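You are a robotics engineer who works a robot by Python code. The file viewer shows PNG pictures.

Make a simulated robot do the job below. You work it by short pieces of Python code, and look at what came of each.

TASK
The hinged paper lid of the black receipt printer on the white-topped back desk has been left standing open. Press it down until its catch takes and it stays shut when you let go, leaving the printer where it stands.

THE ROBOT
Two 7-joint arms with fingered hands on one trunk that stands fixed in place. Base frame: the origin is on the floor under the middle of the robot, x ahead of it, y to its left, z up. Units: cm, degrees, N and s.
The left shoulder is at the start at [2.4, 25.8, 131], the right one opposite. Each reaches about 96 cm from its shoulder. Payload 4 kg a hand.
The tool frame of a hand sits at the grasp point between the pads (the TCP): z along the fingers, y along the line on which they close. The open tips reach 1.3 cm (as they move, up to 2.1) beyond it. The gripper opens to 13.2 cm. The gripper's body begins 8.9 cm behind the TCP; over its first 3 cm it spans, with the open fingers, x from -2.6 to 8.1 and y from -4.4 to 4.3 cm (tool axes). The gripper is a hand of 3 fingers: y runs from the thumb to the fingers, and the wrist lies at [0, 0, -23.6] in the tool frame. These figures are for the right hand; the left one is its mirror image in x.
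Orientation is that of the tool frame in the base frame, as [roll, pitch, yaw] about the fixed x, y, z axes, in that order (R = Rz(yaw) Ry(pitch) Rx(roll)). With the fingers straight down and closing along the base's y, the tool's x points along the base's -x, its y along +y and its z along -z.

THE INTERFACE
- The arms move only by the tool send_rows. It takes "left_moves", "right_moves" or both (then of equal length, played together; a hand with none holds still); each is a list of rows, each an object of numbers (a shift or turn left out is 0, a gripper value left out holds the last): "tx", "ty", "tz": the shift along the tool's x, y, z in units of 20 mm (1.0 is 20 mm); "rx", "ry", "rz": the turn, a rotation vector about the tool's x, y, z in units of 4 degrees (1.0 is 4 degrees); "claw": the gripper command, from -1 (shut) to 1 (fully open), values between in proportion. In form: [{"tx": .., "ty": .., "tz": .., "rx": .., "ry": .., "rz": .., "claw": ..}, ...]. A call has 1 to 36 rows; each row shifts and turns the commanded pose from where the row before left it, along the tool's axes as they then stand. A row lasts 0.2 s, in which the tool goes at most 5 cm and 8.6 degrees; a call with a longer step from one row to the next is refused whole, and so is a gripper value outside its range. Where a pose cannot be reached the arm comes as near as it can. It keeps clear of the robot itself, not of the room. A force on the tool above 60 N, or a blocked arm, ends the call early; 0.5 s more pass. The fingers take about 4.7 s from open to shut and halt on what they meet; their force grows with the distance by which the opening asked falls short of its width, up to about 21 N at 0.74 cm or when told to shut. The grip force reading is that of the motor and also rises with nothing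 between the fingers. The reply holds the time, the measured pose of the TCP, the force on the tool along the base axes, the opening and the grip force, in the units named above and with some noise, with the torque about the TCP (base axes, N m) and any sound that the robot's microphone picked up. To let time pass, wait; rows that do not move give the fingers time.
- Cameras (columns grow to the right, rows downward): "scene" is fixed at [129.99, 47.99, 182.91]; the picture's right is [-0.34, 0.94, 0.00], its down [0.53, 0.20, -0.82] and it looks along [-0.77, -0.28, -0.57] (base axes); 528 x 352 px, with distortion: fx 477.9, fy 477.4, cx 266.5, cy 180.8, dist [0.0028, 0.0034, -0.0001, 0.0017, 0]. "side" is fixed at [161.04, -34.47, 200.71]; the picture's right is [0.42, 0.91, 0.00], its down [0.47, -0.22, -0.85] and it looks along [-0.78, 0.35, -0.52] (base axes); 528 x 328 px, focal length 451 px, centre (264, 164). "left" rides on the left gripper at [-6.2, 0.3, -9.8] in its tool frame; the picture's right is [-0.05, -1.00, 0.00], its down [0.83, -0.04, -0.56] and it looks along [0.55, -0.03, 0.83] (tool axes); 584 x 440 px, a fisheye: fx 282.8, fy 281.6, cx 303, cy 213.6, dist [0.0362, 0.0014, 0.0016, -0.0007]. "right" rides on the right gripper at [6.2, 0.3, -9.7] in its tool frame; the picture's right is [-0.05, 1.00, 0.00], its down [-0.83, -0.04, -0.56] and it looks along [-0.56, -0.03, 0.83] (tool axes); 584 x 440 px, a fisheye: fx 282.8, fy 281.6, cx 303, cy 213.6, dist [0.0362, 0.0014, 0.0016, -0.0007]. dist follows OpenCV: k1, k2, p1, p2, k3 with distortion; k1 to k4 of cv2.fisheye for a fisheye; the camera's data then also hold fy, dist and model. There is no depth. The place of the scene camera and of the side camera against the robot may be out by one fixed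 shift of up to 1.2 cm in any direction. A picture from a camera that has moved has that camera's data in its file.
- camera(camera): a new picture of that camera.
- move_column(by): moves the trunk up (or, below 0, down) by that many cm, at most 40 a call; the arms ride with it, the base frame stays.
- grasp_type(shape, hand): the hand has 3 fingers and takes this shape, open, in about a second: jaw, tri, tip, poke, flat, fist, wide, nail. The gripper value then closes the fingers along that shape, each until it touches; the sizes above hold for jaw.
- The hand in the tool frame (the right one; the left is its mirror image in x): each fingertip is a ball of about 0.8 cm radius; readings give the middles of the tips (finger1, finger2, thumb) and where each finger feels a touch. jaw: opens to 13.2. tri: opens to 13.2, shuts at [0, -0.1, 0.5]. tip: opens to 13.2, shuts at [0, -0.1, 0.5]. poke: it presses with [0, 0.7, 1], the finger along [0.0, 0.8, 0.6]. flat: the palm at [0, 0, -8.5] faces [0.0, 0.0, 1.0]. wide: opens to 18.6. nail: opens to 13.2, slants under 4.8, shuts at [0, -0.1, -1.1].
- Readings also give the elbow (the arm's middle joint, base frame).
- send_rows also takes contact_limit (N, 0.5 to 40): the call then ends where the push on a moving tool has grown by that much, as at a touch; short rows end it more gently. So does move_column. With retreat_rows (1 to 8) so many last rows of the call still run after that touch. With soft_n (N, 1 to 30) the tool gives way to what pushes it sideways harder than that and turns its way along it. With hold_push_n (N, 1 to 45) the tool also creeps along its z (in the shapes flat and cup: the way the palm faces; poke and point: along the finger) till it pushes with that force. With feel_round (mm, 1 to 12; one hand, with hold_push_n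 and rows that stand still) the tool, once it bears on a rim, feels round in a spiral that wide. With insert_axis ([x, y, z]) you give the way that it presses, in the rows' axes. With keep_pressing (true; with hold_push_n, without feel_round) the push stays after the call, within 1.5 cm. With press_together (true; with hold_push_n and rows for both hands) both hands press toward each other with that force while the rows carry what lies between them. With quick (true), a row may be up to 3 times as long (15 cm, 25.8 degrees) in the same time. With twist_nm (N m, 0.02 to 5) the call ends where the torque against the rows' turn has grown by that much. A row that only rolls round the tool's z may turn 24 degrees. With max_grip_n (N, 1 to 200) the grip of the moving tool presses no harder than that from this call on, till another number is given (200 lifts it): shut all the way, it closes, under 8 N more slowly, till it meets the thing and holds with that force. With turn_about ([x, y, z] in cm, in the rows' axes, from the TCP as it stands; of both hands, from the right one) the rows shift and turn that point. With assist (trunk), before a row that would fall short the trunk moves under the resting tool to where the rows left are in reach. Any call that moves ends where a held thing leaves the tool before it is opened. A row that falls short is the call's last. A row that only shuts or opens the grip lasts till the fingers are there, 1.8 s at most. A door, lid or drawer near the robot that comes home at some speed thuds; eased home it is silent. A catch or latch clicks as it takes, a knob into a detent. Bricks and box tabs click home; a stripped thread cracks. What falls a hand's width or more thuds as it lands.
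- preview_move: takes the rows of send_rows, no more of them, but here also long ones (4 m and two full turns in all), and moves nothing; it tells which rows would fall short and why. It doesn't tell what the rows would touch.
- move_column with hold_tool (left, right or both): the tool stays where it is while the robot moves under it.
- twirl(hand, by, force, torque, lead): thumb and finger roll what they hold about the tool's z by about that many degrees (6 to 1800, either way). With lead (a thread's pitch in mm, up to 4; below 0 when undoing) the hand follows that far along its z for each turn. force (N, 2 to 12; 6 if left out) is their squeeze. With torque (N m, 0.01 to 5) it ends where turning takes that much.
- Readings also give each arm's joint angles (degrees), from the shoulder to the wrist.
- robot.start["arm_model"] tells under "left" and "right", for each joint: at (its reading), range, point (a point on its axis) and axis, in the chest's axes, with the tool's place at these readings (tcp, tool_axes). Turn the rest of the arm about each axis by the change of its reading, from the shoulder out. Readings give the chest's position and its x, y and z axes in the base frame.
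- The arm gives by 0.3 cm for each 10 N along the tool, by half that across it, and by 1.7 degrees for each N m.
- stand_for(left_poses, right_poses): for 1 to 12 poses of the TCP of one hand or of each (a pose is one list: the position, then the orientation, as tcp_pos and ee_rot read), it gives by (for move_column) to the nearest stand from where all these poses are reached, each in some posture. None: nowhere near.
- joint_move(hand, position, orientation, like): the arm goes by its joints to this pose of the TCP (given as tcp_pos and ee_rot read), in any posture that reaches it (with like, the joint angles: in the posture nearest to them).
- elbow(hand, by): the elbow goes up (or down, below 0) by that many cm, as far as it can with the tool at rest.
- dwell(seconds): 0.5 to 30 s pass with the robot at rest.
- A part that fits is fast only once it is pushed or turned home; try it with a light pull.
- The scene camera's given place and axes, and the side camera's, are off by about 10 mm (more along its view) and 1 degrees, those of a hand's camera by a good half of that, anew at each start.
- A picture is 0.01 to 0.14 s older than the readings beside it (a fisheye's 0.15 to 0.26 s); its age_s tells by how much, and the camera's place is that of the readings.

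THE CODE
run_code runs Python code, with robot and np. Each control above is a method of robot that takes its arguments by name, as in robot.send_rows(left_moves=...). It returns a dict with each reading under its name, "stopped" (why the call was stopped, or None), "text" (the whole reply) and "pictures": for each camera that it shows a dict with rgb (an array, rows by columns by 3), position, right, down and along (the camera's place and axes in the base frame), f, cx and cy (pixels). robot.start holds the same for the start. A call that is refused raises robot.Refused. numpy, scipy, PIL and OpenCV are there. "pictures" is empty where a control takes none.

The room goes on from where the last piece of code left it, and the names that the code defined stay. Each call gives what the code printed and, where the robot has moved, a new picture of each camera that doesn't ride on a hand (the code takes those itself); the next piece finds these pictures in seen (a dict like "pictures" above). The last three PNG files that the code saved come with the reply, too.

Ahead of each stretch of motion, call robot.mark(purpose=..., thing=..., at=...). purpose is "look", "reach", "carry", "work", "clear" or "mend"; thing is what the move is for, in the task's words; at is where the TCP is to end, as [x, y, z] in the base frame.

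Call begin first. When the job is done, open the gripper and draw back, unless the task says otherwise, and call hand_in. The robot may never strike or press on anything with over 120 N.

Request:
begin()

```text
The code runs in /workdir/runs/start0.
t: 0.0
left_tcp_pos: [37.36, 31.88, 137.65]
left_ee_rot: [-179.9, 0.0, -180.0]
left_wrist_force: [0.3, 0.7, -0.3]
left_ft_torque: [0.01, 0.0, -0.03]
left_opening: 13.15
left_finger_force: 0.2
left_shape: jaw
left_fingertips: [[-1.19, 7.38, 0.52], [1.13, 7.41, 0.42], [0.05, -7.42, 0.38]]
left_joint angles: [2.5, 131.5, 22.0, 102.5, -44.5, 97.5, -65.9]
left_elbow: [5.28, 50.39, 154.19]
right_tcp_pos: [48.98, 0.75, 139.43]
right_ee_rot: [-179.8, -0.1, -180.0]
right_wrist_force: [0.2, -0.4, -0.1]
right_ft_torque: [-0.01, -0.01, 0.0]
right_opening: 13.19
right_finger_force: 0.1
right_shape: jaw
right_fingertips: [[1.19, 7.3, 0.52], [-1.18, 7.37, 0.52], [0.06, -7.51, 0.35]]
right_joint angles: [117.6, 12.1, -72.0, 81.0, 113.0, -115.2, -11.9]
right_elbow: [32.77, -29.99, 146.19]
trunk travel left (down, up): [-33.7, 12.5]
chest position: [-1.35, 0.17, 131.12]
chest axes: [[0.999, -0.0001, -0.0443], [0.0, 1.0, -0.0014], [0.0443, 0.0014, 0.999]]
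at 0 s; pictures: scene, side
```

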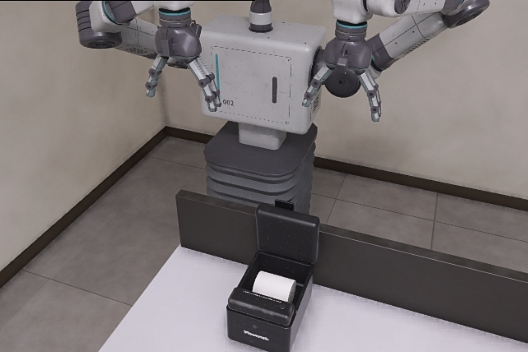

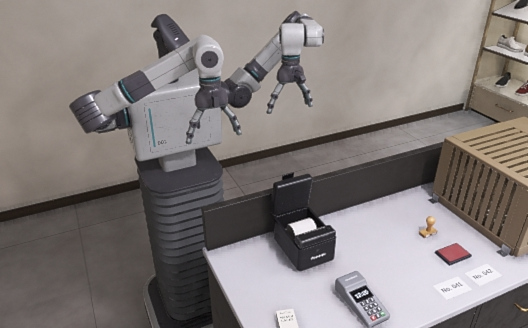

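```python
from PIL import Image
import cv2
P={}
for c in ['scene','side','left','right']:
    r=robot.camera(camera=c); P[c]=r['pictures'][c]
    print(c,{k:v for k,v in P[c].items() if k!='rgb'})
def crop(p,box,s,name):
    im=Image.fromarray(p['rgb']).crop(box); im=im.resize((im.width*s,im.height*s),Image.BICUBIC); im.save(name)
crop(P['scene'],(200,185,350,352),6,'a.png')
crop(P['side'],(250,160,360,280),8,'b.png')
Image.fromarray(np.hstack([P['left']['rgb'],P['right']['rgb']])).save('c.png')
print(robot.start.keys()); print(robot.start['arm_model'])
```

```text
scene {'position': array([129.99,  47.99, 182.91]), 'right': array([-0.3441,  0.9389,  0.    ]), 'down': array([ 0.532,  0.195, -0.824]), 'along': array([-0.7736, -0.2835, -0.5666]), 'f': 477.9, 'cx': 266.5, 'cy': 180.8, 'fy': 477.4, 'dist': array([ 0.0028,  0.0034, -0.0001,  0.0017,  0.    ]), 'model': 'radial', 'age_s': 0.065}
side {'position': array([161.04, -34.47, 200.71]), 'right': array([0.4154, 0.9096, 0.    ]), 'down': array([ 0.4734, -0.2162, -0.8539]), 'along': array([-0.7768,  0.3547, -0.5204]), 'f': 450.6, 'cx': 264.0, 'cy': 164.0, 'age_s': 0.088}
left {'position': array([ 43.55,  32.18, 147.46]), 'right': array([ 0.0542, -0.9986,  0.0013]), 'down': array([-0.8311, -0.0443,  0.5544]), 'along': array([-0.5535, -0.0311, -0.8323]), 'f': 282.8, 'cx': 303.0, 'cy': 213.6, 'fy': 281.6, 'dist': array([ 0.0362,  0.0014,  0.0016, -0.0007]), 'model': 'fisheye', 'age_s': 0.206}
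right {'position': array([ 42.82,   1.03, 149.2 ]), 'right': array([ 0.0518,  0.9986, -0.0012]), 'down': array([ 0.8308, -0.0424,  0.5549]), 'along': array([ 0.5541, -0.0296, -0.8318]), 'f': 282.8, 'cx': 303.0, 'cy': 213.6, 'fy': 281.6, 'dist': array([ 0.0362,  0.0014,  0.0016, -0.0007]), 'model': 'fisheye', 'age_s': 0.209}
dict_keys(['stopped', 'text', 't', 'left_tcp_pos', 'left_ee_rot', 'left_wrist_force', 'left_ft_torque', 'left_opening', 'left_finger_force', 'left_shape', 'left_fingertips', 'left_joint angles', 'left_elbow', 'right_tcp_pos', 'right_ee_rot', 'right_wrist_force', 'right_ft_torque', 'right_opening', 'right_finger_force', 'right_shape', 'right_fingertips', 'right_joint angles', 'right_elbow', 'trunk travel left (down, up)', 'chest position', 'chest axes', 'pictures', 'arm_model'])
{'left': {'at': [2.51, 131.45, 21.97, 102.47, -44.55, 97.5, -65.9], 'range': [[-66.0, 170.0], [-23.0, 147.0], [-147.0, 147.0], [2.0, 144.0], [-164.0, 164.0], [-115.0, 115.0], [-172.0, 172.0]], 'point': [[3.65, 18.28, 0.1], [3.65, 25.63, 0.11], [3.34, 33.26, 6.86], [5.49, 50.27, 23.63], [16.72, 47.59, 27.94], [36.82, 31.42, 32.16], [37.08, 31.43, 26.67]], 'axis': [[0.0001, -1.0, -0.0014], [0.9989, 0.0, 0.0464], [0.0307, -0.7485, -0.6624], [0.4058, 0.615, -0.6761], [-0.8985, 0.4038, -0.1721], [0.4065, 0.9134, 0.0207], [-0.0469, -0.0018, 0.9989]], 'slides': [False, False, False, False, False, False, False], 'tcp': [37.93, 31.46, 8.55], 'tool_axes': [[-0.9989, -0.0014, -0.0469], [-0.0015, 1.0, 0.0017], [0.0469, 0.0018, -0.9989]]}, 'right': {'at': [117.6, 12.1, -71.95, 81.01, 112.96, -115.16, -11.9], 'range': [[-66.0, 170.0], [-23.0, 147.0], [-147.0, 147.0], [2.0, 144.0], [-164.0, 164.0], [-115.0, 115.0], [-172.0, 172.0]], 'point': [[3.65, -18.65, 0.05], [3.65, -26.01, 0.04], [12.47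, -28.15, 4.68], [33.14, -30.22, 16.66], [37.81, -20.78, 23.07], [48.4, 0.28, 34.37], [48.66, 0.29, 28.88]], 'axis': [[0.0001, -1.0, -0.0014], [0.4657, 0.0013, -0.885], [0.8653, -0.2102, 0.455], [-0.5002, -0.3041, 0.8108], [0.1669, 0.8849, 0.4348], [0.9775, -0.2063, 0.0446], [0.0459, 0.0018, -0.9989]], 'slides': [False, False, False, False, False, False, False], 'tcp': [49.49, 0.32, 10.76], 'tool_axes': [[-0.9989, 0.0, -0.0459], [-0.0001, 1.0, 0.0018], [0.0459, 0.0018, -0.9989]]}}
at 0 s; pictures: a.png, b.png, c.png
```

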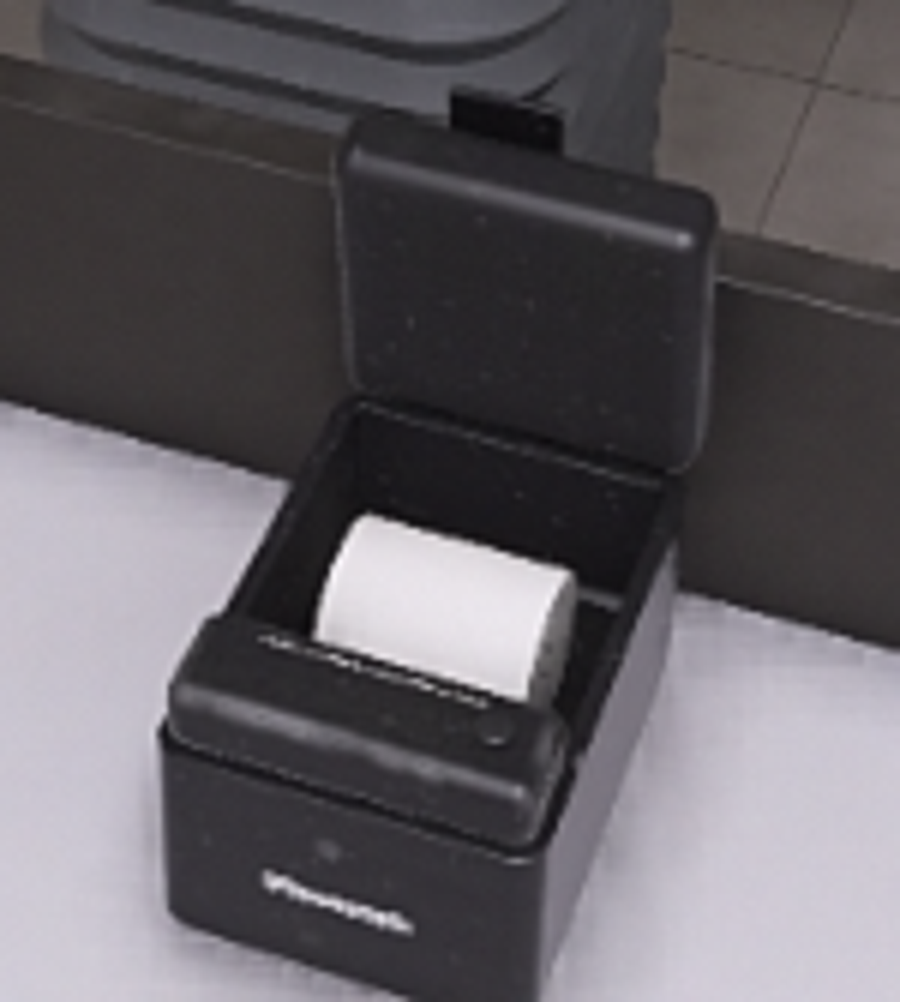

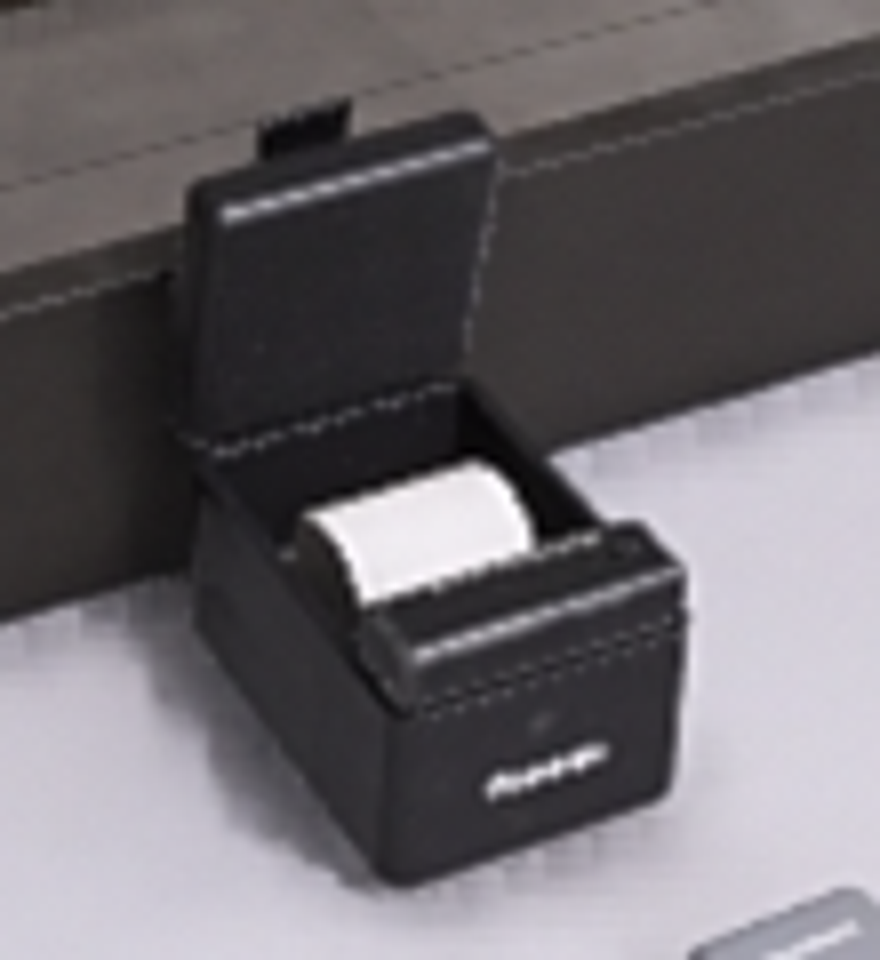

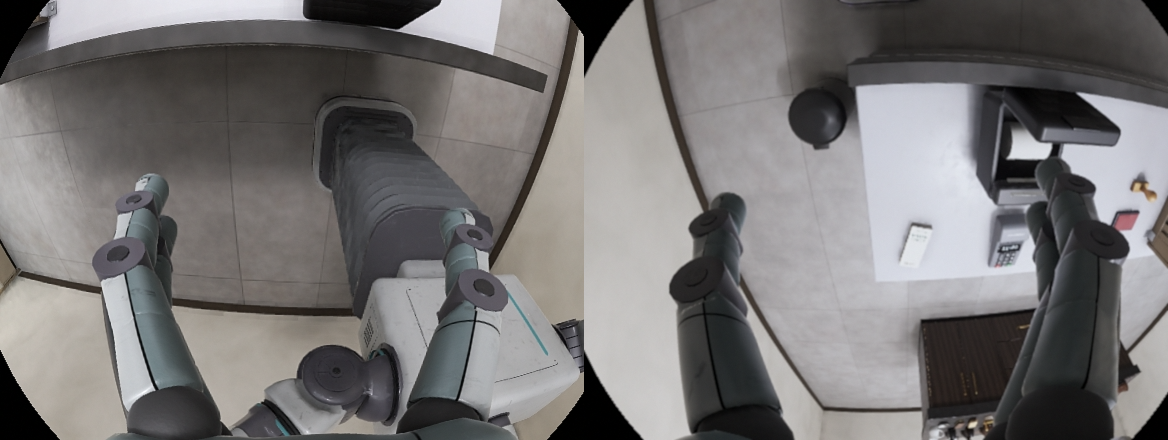

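```python
def ray(p,u,v):
    K=np.array([[p['f'],0,p['cx']],[0,p.get('fy',p['f']),p['cy']],[0,0,1]])
    pt=np.array([[[u,v]]],float)
    if p.get('model')=='fisheye': x,y=cv2.fisheye.undistortPoints(pt,K,np.array(p['dist']))[0,0]
    else: x,y=cv2.undistortPoints(pt,K,np.array(p.get('dist',np.zeros(5))))[0,0]
    d=p['right']*x+p['down']*y+p['along']; return np.array(p['position']),d/np.linalg.norm(d)
def proj(p,X):
    X=np.atleast_2d(np.array(X,float))-p['position']
    c=np.stack([X@p['right'],X@p['down'],X@p['along']],1)
    K=np.array([[p['f'],0,p['cx']],[0,p.get('fy',p['f']),p['cy']],[0,0,1]])
    if p.get('model')=='fisheye': return cv2.fisheye.projectPoints(c[None],np.zeros(3),np.zeros(3),K,np.array(p['dist']))[0][0]
    return cv2.projectPoints(c,np.zeros(3),np.zeros(3),K,np.array(p.get('dist',np.zeros(5))))[0][:,0]
def tri(*rs):
    A=np.zeros((3,3));b=np.zeros(3)
    for o,d in rs:
        M=np.eye(3)-np.outer(d,d);A+=M;b+=M@o
    X=np.linalg.solve(A,b)
    return X,[round(float(np.linalg.norm(np.cross(X-o,d))),2) for o,d in rs]
pts={'tab-':((452,88),(260,120)),'tab+':((562,112),(352,97)),'lidtop-':((355,160),(222,215)),'lidtop+':((690,240),(488,145)),
'back-':((358,402),(215,455)),'back+':((665,485),(460,385)),'front-':((162,735),(400,715)),'front+':((540,860),(690,610)),'bot-':((172,915),(395,885)),
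'logoL':((265,878),(488,790)),'logoR':((413,925),(607,750)),'button':((493,730),(628,548)),'led':((328,850),(542,720)),'headhl+':((520,795),(675,572)),'headback-':((212,617),(360,610)),'roll-':((368,517),(305,515)),'roll+':((568,568),(478,462))}
W={}
for k,(a,b) in pts.items():
    X,e=tri(ray(P['scene'],200+(a[0]+.5)/6-.5,185+(a[1]+.5)/6-.5),ray(P['side'],250+(b[0]+.5)/8-.5,160+(b[1]+.5)/8-.5)); W[k]=X
    print(k,X.round(1),e, proj(P['right'],X).round(0))
im=Image.fromarray((255*(P['right']['rgb']/255.)**0.6).astype('uint8')).crop((370,50,560,230)).resize((1140,1080),Image.BICUBIC); im.save('a.png')
im=Image.fromarray((255*(P['left']['rgb']/255.)**0.6).astype('uint8')).crop((280,0,480,80)).resize((1200,480),Image.BICUBIC); im.save('b.png')
```

```text
tab- [ 52.5  21.5 122.1] [0.23, 0.23] [[489. 145.]]
tab+ [ 52.6  25.7 122.2] [0.23, 0.23] [[516. 147.]]
lidtop- [ 54.9  18.7 119.8] [0.2, 0.2] [[455. 155.]]
lidtop+ [ 54.7  31.  119.6] [0.28, 0.28] [[529. 156.]]
back- [ 54.7  18.7 107.8] [0.08, 0.08] [[420. 125.]]
back+ [ 54.2  30.6 107.2] [0.19, 0.19] [[483. 124.]]
front- [ 71.9  18.2 107.7] [0.16, 0.16] [[404. 216.]]
front+ [ 71.7  31.4 107.5] [0.6, 0.6] [[466. 211.]]
bot- [72.2 18.3 99. ] [0.32, 0.32] [[392. 194.]]
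logoL [ 72.5  22.  102.8] [0.24, 0.24] [[415. 204.]]
logoR [ 72.5  27.3 102.8] [0.27, 0.27] [[438. 203.]]
button [ 70.   29.2 110.5] [0.28, 0.28] [[465. 213.]]
led [ 72.4  24.3 105.3] [0.34, 0.34] [[430. 210.]]
headhl+ [ 71.4  30.6 109.7] [0.42, 0.42] [[468. 217.]]
headback- [ 68.   18.4 109.7] [0.24, 0.24] [[412. 204.]]
roll- [ 59.1  20.7 106.9] [0.31, 0.31] [[427. 149.]]
roll+ [ 59.5  28.6 107.4] [0.28, 0.28] [[467. 153.]]
at 0 s; pictures: a.png, b.png
```

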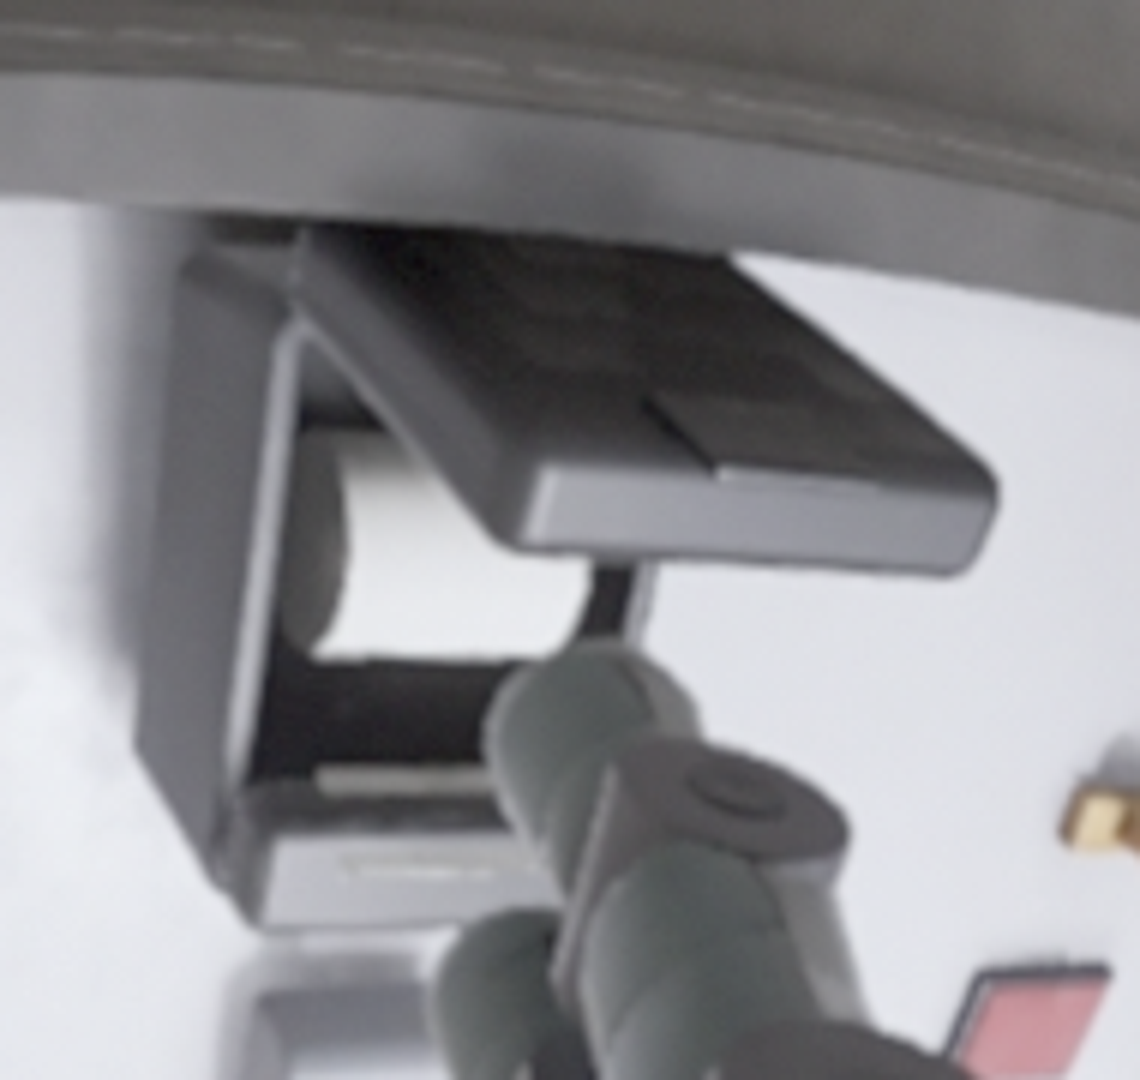

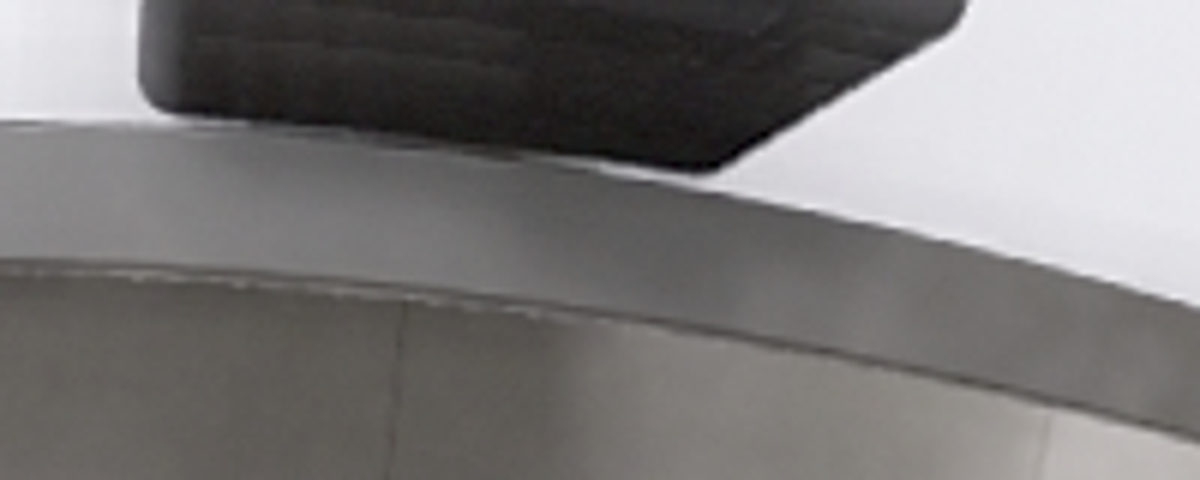

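```python
from scipy.spatial.transform import Rotation as Rot
from PIL import ImageDraw
S=robot.start
def RM(e): return Rot.from_euler('xyz',e,degrees=True).as_matrix()
tips={h:np.array(S[h+'_tcp_pos'])+np.array(S[h+'_fingertips'])@RM(S[h+'_ee_rot']).T for h in ['left','right']}
print(tips)
def avgpic(c,n=6):
    ps=[robot.camera(camera=c)['pictures'][c] for i in range(n)]
    p=dict(ps[-1]); p['rgb']=np.mean([q['rgb'] for q in ps],0).round().astype('uint8')
    for k in ['position','right','down','along']: p[k]=np.mean([q[k] for q in ps],0)
    return p
for c in P: P[c]=avgpic(c)
def view(p,box,s,X=None,g=0.7):
    im=Image.fromarray((255*(p['rgb']/255.)**g).astype('uint8')).crop(box); im=im.resize((im.width*s,im.height*s),Image.BICUBIC)
    if X is not None:
        d=ImageDraw.Draw(im)
        for u,v in proj(p,X):
            x=(u+.5-box[0])*s;y=(v+.5-box[1])*s
            d.ellipse((x-3,y-3,x+3,y+3),outline='red')
    return im
allt=np.vstack([tips['left'],tips['right']])
view(P['scene'],(135,60,395,135),6,allt).save('a.png')
view(P['side'],(175,80,325,155),9,allt).save('b.png')
a=view(P['left'],(100,150,520,290),3,tips['left']);b=view(P['right'],(100,140,520,280),3,tips['right'])
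Image.fromarray(np.vstack([np.array(a),np.array(b)])).save('c.png')
for c in ['scene','side']: print(c,proj(P[c],allt).round(1))
for c in ['left','right']: print(c,proj(P[c],tips[c]).round(1))
```

```text
{'left': array([[ 38.55      ,  39.25908119, 137.11712027],
       [ 36.23      ,  39.28925568, 137.21706776],
       [ 37.31      ,  24.45934808, 137.28295092]]), 'right': array([[ 47.78904977,   8.04814039, 138.88659918],
       [ 50.15904574,   8.11813996, 138.88221841],
       [ 48.91943498,  -6.76117597, 139.10632214]])}
scene [[378.8 120. ]
 [380.8 114.8]
 [311.5 106.1]
 [222.4 107.9]
 [217.9 112.8]
 [157.6  98.8]]
side [[311.2 106.7]
 [308.  103.9]
 [270.6 112.5]
 [236.1 130.6]
 [239.3 133.9]
 [189.3 141.4]]
left [[137.2 171.1]
 [146.9 215.5]
 [458.5 211.2]]
right [[467.8 170.9]
 [457.6 215.1]
 [144.1 209.3]]
at 0 s; pictures: a.png, b.png, c.png
```

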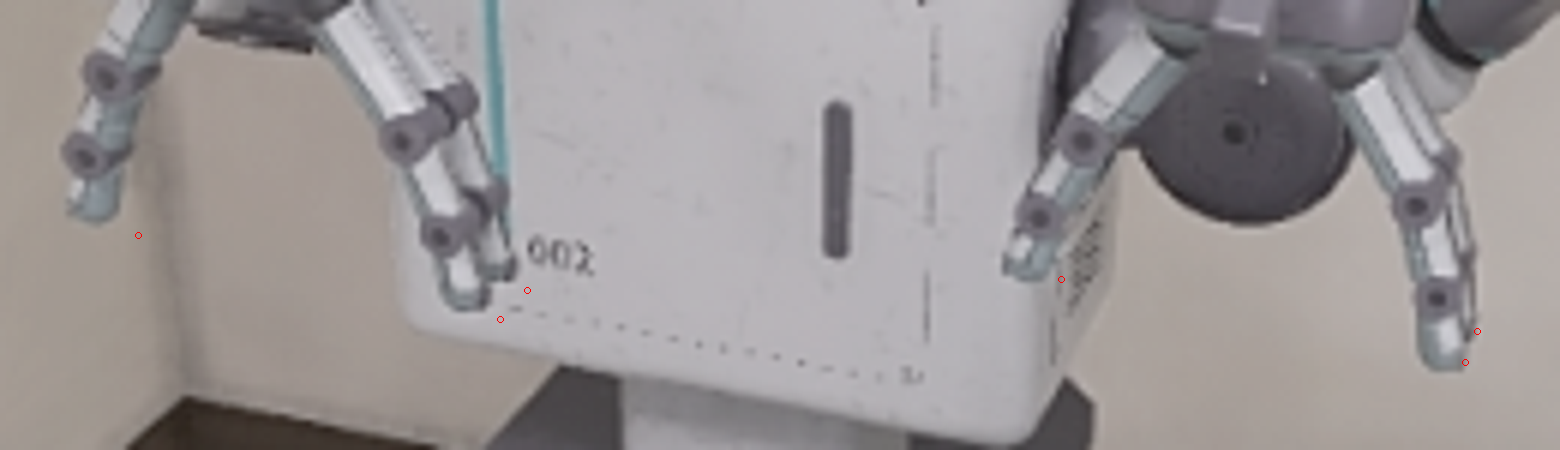

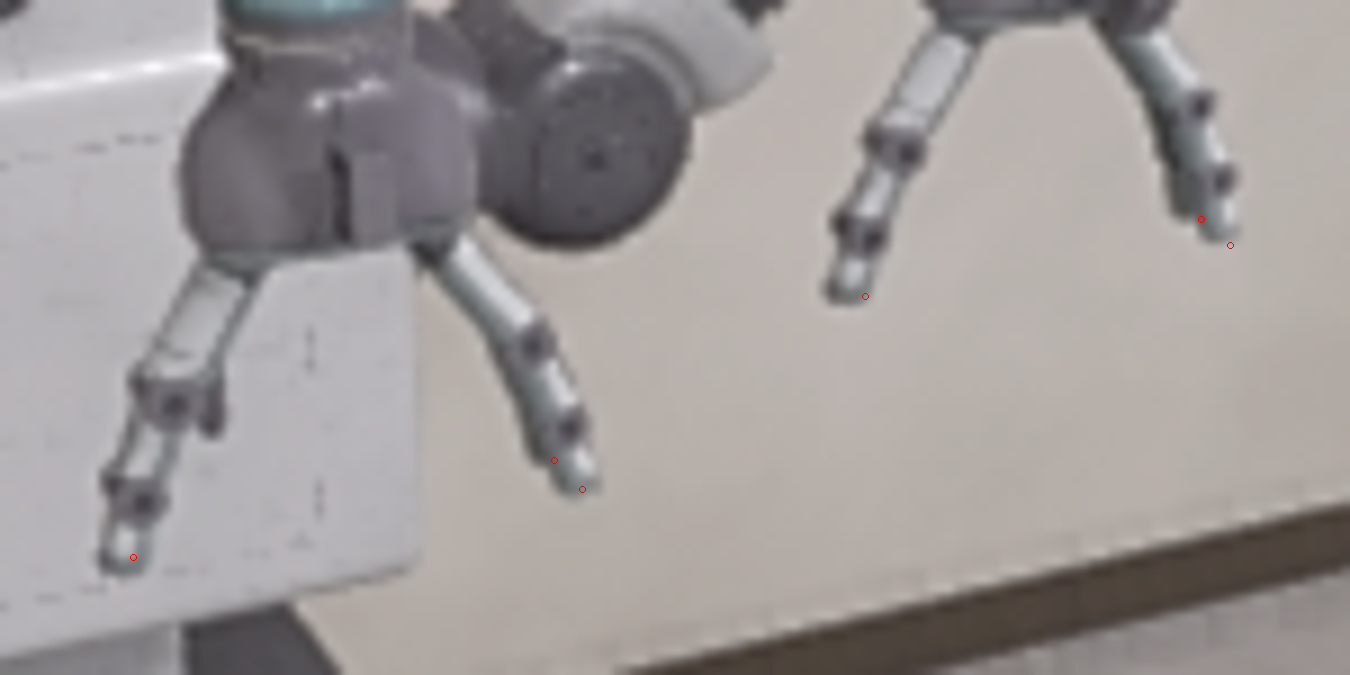

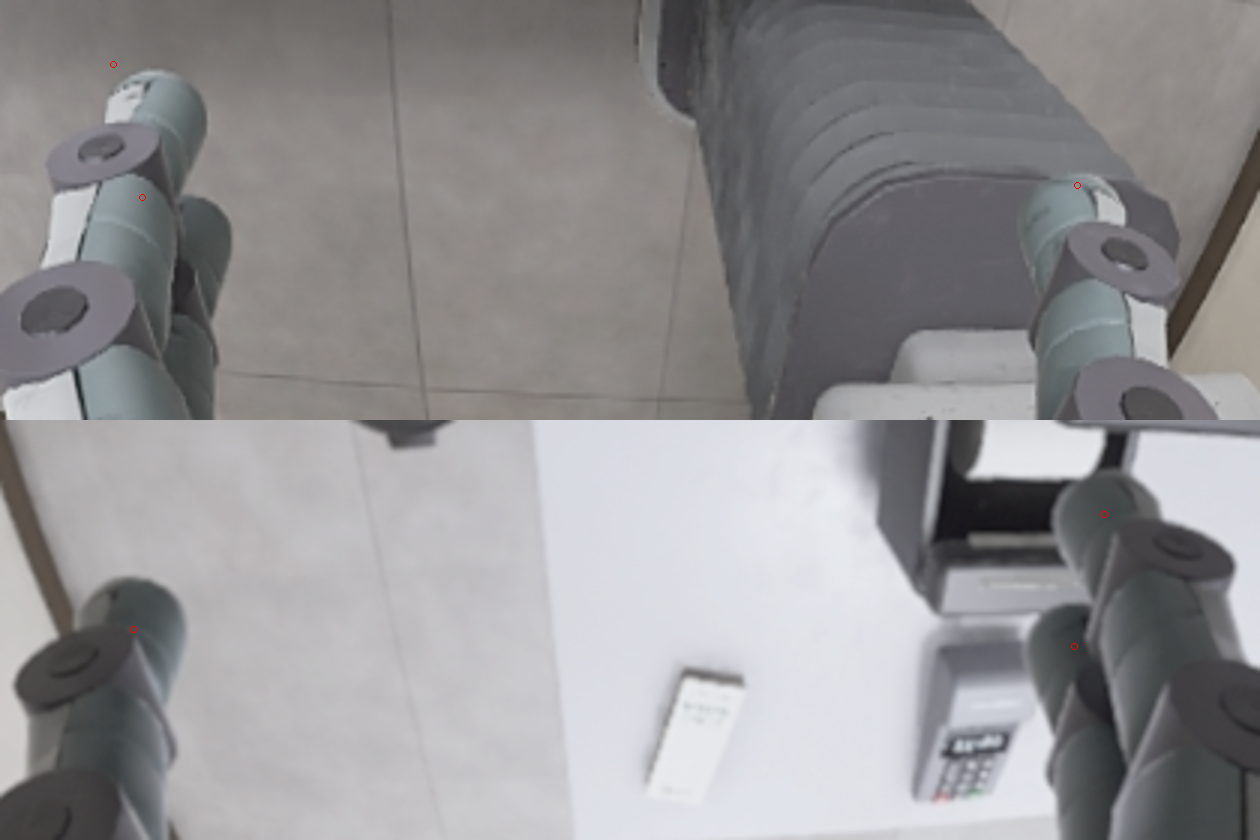

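```python
ims=[view(P['scene'],(160,175,220,260),8),view(P['side'],(185,185,245,270),8)]
Image.fromarray(np.hstack([np.array(i) for i in ims])).save('a.png')
ims=[view(P['left'],(490,40,570,110),8),view(P['right'],(240,40,320,110),8)]
Image.fromarray(np.hstack([np.array(i) for i in ims])).save('b.png')
ims=[view(P['scene'],(240,190,330,280),8,g=0.5),view(P['side'],(250,160,340,250),8,g=0.5)]
Image.fromarray(np.hstack([np.array(i) for i in ims])).save('c.png')
```

```text
at 0 s; pictures: a.png, b.png, c.png
```

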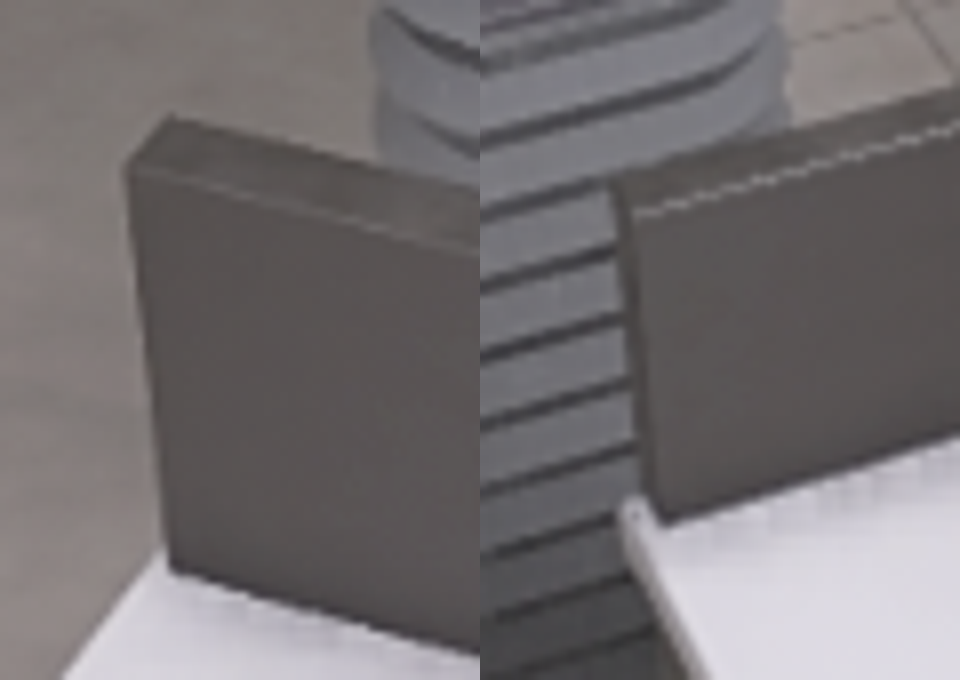

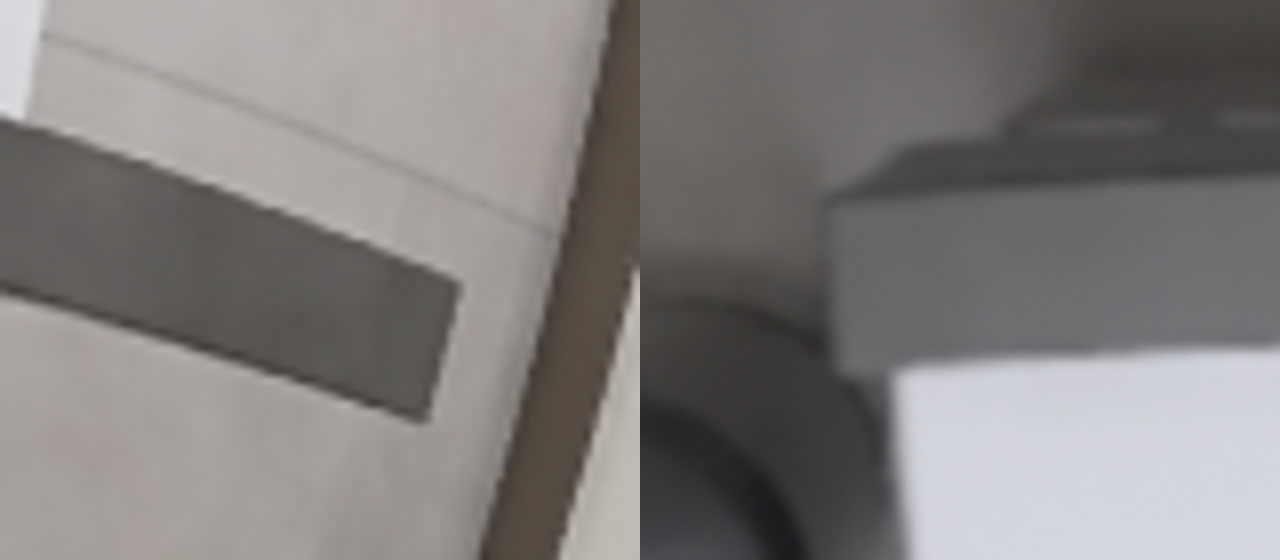

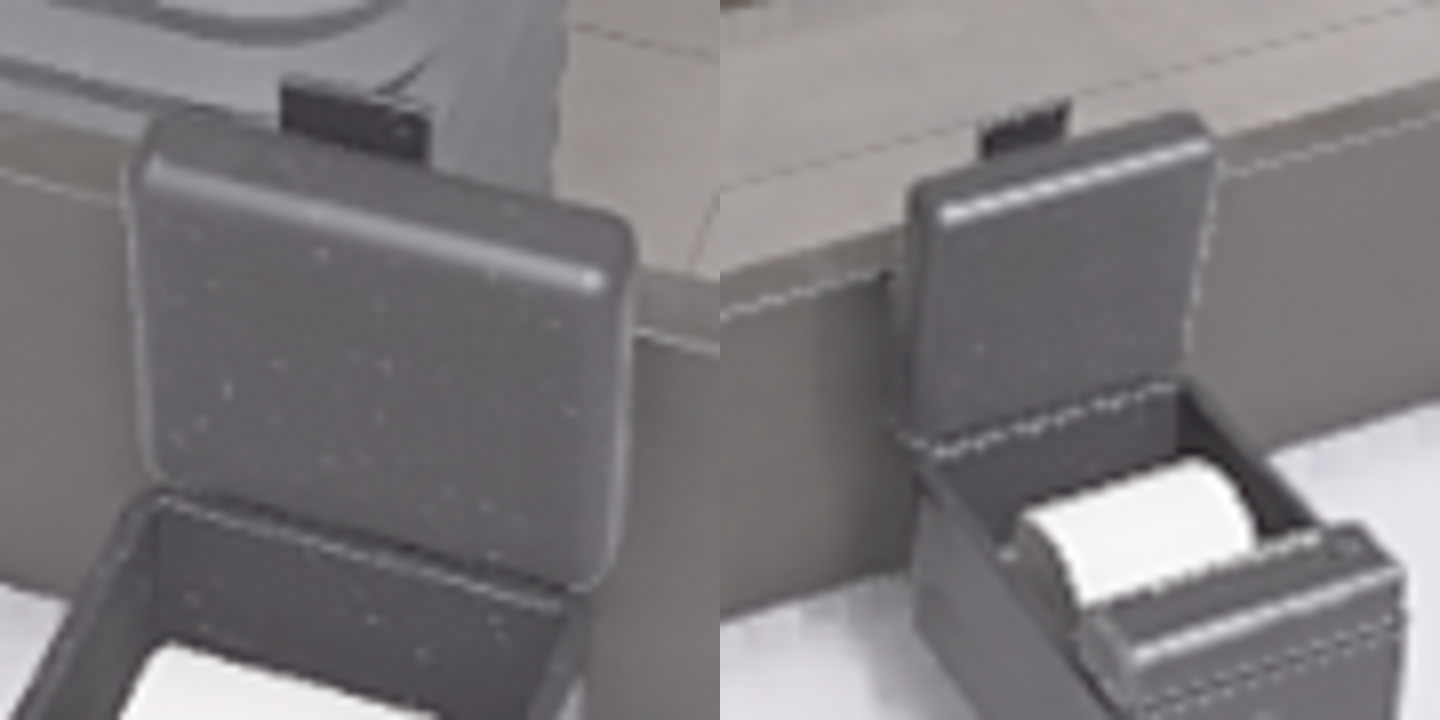

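```python
from scipy.optimize import least_squares
def px(o,s,a): return np.array([o[0]+(a[0]+.5)/s-.5,o[1]+(a[1]+.5)/s-.5])
obs=[] # cam,name,uv,sigma
known={'Lf1':tips['left'][0],'Lf2':tips['left'][1],'Lt':tips['left'][2],'Rf1':tips['right'][0],'Rf2':tips['right'][1],'Rt':tips['right'][2]}
for n,a in {'Rt':(95,200),'Rf2':(466,288),'Rf1':(494,260),'Lt':(1030,259),'Lf1':(1441,348)}.items(): obs.append(('scene',n,px((135,60),6,a),.8))
for n,a in {'Rt':(124,553),'Rf2':(577,474),'Lt':(848,284),'Lf1':(1217,223)}.items(): obs.append(('side',n,px((175,80),9,a),.8))
for n,a in {'Lf1':(157,118),'Lf2':(190,238),'Lt':(1072,222)}.items(): obs.append(('left',n,px((100,150),3,a),2.5))
for n,a in {'Rf1':(1106,102),'Rf2':(1070,227),'Rt':(133,208)}.items(): obs.append(('right',n,px((100,140),3,a),2.5))
for k,(a,b) in pts.items():
    sg=2 if k in('front+','front-','bot-','headback-','roll-','roll+') else 1
    obs.append(('scene',k,px((200,185),6,a),sg)); obs.append(('side',k,px((250,160),8,b),sg))
for n,a,sg in [('tab-',(718,470),1),('tab+',(880,485),1.5),('lidtop-',(530,540),2),('lidtop+',(965,565),2),('back-',(303,335),2),('front-',(220,885),2),('bot-',(137,745),2)]: obs.append(('right',n,px((370,50),6,a),sg))
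obs+= [('scene','upF',px((160,175),8,(127,165)),.7),('scene','upB',px((160,175),8,(172,115)),.7),('scene','upD',px((160,175),8,(170,572)),.7),
('side','upF',px((185,185),8,(155,217)),.7),('side','upB',px((185,185),8,(130,178)),.7),('side','upD',px((185,185),8,(185,527)),.7),
('left','upF',px((490,40),8,(462,285)),1),('left','upB',px((490,40),8,(428,424)),1),
('right','upF',px((240,40),8,(198,376)),1),('right','upB',px((240,40),8,(186,205)),1)]
names=[n for n in dict.fromkeys(o[1] for o in obs) if n not in known]
cams=['scene','side','left','right']
X0=np.array([tri(*[ray(P[c],*uv) for c,m,uv,s in obs if m==n])[0] for n in names])
def adj(p,d):
    q=dict(p);R=Rot.from_rotvec(np.radians(d[3:])).as_matrix()
    q['position']=p['position']+d[:3]
    for k in['right','down','along']:q[k]=R@p[k]
    return q
def res(z):
    D=z[:24].reshape(4,6);X=dict(zip(names,z[24:].reshape(-1,3)));X.update(known)
    Q={c:adj(P[c],D[i]) for i,c in enumerate(cams)}
    r=[(proj(Q[c],X[n])[0]-uv)/s for c,n,uv,s in obs]
    pr=(D/np.array([[1,1,1,.7,.7,.7]]*2+[[.45,.45,.45,.45,.45,.45]]*2)).ravel()
    return np.concatenate(r+[pr])
sol=least_squares(res,np.r_[np.zeros(24),X0.ravel()],loss='soft_l1')
D=sol.x[:24].reshape(4,6);print(D.round(2),sol.cost)
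Wn=dict(zip(names,sol.x[24:].reshape(-1,3)))
for n in names: print(n,Wn[n].round(1))
r=res(sol.x)
for i,o in enumerate(obs):
    if np.abs(r[2*i:2*i+2]).max()>1.3: print(o[:2],r[2*i:2*i+2].round(1))
Q={c:adj(P[c],D[i]) for i,c in enumerate(cams)}
```

```text
[[-0.75 -0.3  -0.88  1.11  0.15 -0.19]
 [ 0.47 -0.07  0.13 -0.71  0.13 -0.45]
 [ 0.95  0.51  0.34 -0.29 -0.3   0.03]
 [-0.05  0.03 -0.02 -0.06 -0.04  0.02]] 9.055116885950703
tab- [ 51.   22.5 120.3]
tab+ [ 51.   26.7 120.4]
lidtop- [ 53.4  19.7 118. ]
lidtop+ [ 53.4  32.1 118. ]
back- [ 52.2  19.5 105. ]
back+ [ 52.1  31.8 104.7]
front- [ 69.7  19.1 104.7]
front+ [ 69.9  32.6 104.7]
bot- [69.5 19.1 95. ]
logoL [70.4 23.  99.7]
logoR [70.5 28.4 99.8]
button [ 68.2  30.2 108. ]
led [ 70.5  25.3 102.5]
headhl+ [ 69.6  31.7 107.1]
headback- [ 66.1  19.3 107.1]
roll- [ 57.   21.7 104.2]
roll+ [ 57.5  29.7 104.9]
upF [ 47.7  -4.2 111.8]
upB [ 44.9  -4.2 111.9]
upD [47.9 -4.2 95.3]
at 0 s; pictures: none, as the robot has not moved
```

```python
def onplane(p,uv,ax,val):
    o,d=ray(p,*uv); return o+d*(val-o[ax])/d[ax]
print('tab base',onplane(Q['right'],px((370,50),6,(645,395)),1,22.5))
for a in [(292,300),(305,232),(500,535),(495,440),(190,262)]: print(a,onplane(Q['right'],px((370,50),6,a),1,19.1).round(1))
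R0=RM([180,0,180])
def Rp(th): return Rot.from_euler('y',-th,degrees=True).as_matrix()@R0
print(Rp(30).round(2))
H=np.array([51.7,25.8,105.0])
def arcpose(al,th,r=11.5,off=3.6):
    a=np.radians(al);u=np.array([np.cos(a),0,np.sin(a)]);n=np.array([-np.sin(a),0,np.cos(a)])
    R=Rp(th); return H+r*u+off*n-R@np.array([-1.2,0,0.5]),R
def rows(p,R,poses,claw=None):
    out=[]
    for q,S_ in poses:
        t=R.T@(q-p)/2; w=np.degrees(Rot.from_matrix(R.T@S_).as_rotvec())/4
        d=dict(tx=t[0],ty=t[1],tz=t[2],rx=w[0],ry=w[1],rz=w[2]); d={k:float(v) for k,v in d.items()}
        if claw is not None:d['claw']=claw
        out.append(d);p,R=q,S_
    return out
from scipy.spatial.transform import Slerp
def curve(p,R,q,S_,n,via=None):
    sl=Slerp([0,1],Rot.from_matrix([R,S_])); out=[]
    if via is None: via=(p+q)/2
    for i in range(1,n+1):
        t=i/n;s=t*t*(3-2*t)
        out.append(((1-s)**2*p+2*s*(1-s)*via+s*s*q,sl(s).as_matrix()))
    return out
p0=np.array(S['left_tcp_pos']);Rs=RM(S['left_ee_rot'])
pre,Rpre=arcpose(82,30,off=5.6);print(pre)
app=curve(p0,Rs,pre,Rpre,20,via=np.array([41,27,123.]))
arc=[arcpose(a,30*a/82) for a in np.linspace(82,0,14)]
print([q.round(1) for q,_ in arc])
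print(robot.preview_move(left_moves=rows(p0,Rs,app+arc))['text'])
```

```text
tab base [ 50.33515251  22.5        117.18061853]
(292, 300) [ 51.2  19.1 104.8]
(305, 232) [ 49.2  19.1 105.3]
(500, 535) [ 53.4  19.1 117.8]
(495, 440) [ 51.6  19.1 117. ]
(190, 262) [51.7 19.1 96. ]
[[-0.87  0.    0.5 ]
 [ 0.    1.    0.  ]
 [-0.5   0.   -0.87]]
[ 46.46575899  25.8        117.00046486]
[array([ 48.4,  25.8, 116.7]), array([ 49.8,  25.8, 116.9]), array([ 51.1,  25.8, 117. ]), array([ 52.4,  25.8, 116.9]), array([ 53.7,  25.8, 116.6]), array([ 54.9,  25.8, 116.3]), array([ 56.2,  25.8, 115.7]), array([ 57.3,  25.8, 115.1]), array([ 58.3,  25.8, 114.3]), array([ 59.3,  25.8, 113.5]), array([ 60.2,  25.8, 112.5]), array([ 60.9,  25.8, 111.4]), array([ 61.5,  25.8, 110.3]), array([ 62. ,  25.8, 109.1])]
every row is in reach
left fingertips at the last pose, as now bent (base frame): [[63.1, 33.2, 108.8], [60.7, 33.1, 108.8], [61.9, 18.2, 108.9]]
at 0 s; pictures: scene, side
```

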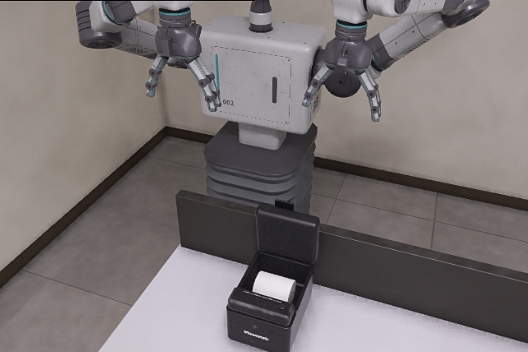

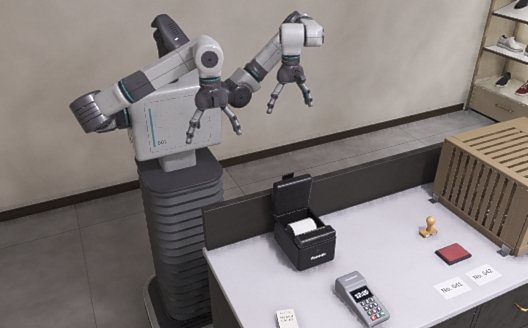

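```python
pre,Rpre=arcpose(82,30,r=10.9,off=5.6)
app=curve(p0,Rs,pre,Rpre,20,via=np.array([41,27,123.]))
robot.mark(purpose='reach',thing='paper lid of the receipt printer',at=[float(v) for v in pre.round(1)])
r=robot.send_rows(left_moves=rows(p0,Rs,app,claw=-1))
print(r['text'])
N={c:avgpic(c,3) for c in cams}
Image.fromarray(np.hstack([np.array(view(N['scene'],(220,110,370,350),4)),np.array(view(N['side'],(230,120,350,280),6))])).save('a.png')
view(N['left'],(0,0,584,440),2).save('b.png')
view(N['right'],(370,30,584,230),5).save('c.png')
```

```text
t: 5.2
left_tcp_pos: [46.19, 25.7, 116.62]
left_ee_rot: [179.7, 30.1, -180.0]
left_wrist_force: [0.6, 0.9, -0.2]
left_ft_torque: [-0.01, -0.02, 0.0]
left_opening: 0.0
left_finger_force: 13.8
left_shape: jaw
left_fingertips: [[-1.23, 0.27, 0.38], [1.17, 0.2, 0.39], [-0.05, -0.54, 0.34]]
left_joint angles: [-12.3, 131.2, 19.3, 126.9, -84.1, 48.1, -32.2]
left_elbow: [11.24, 50.57, 152.63]
right_tcp_pos: [48.96, 0.74, 139.4]
right_ee_rot: [-179.8, -0.1, -180.0]
right_wrist_force: [0.4, 0.5, -0.2]
right_ft_torque: [0.04, 0.03, 0.03]
right_opening: 13.19
right_finger_force: 0.0
right_shape: jaw
right_fingertips: [[1.19, 7.3, 0.52], [-1.18, 7.37, 0.52], [0.06, -7.51, 0.35]]
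right_joint angles: [117.6, 12.1, -72.0, 81.0, 113.0, -115.2, -11.9]
right_elbow: [32.77, -29.99, 146.19]
left joints allow a turn about the tool's z of: [140.0, -210.0]
trunk travel left (down, up): [-33.7, 12.5]
chest position: [-1.32, 0.15, 131.1]
chest axes: [[0.999, -0.0001, -0.0445], [0.0, 1.0, -0.0013], [0.0445, 0.0013, 0.999]]
at 5 s; pictures: scene, side, a.png, b.png, c.png
```

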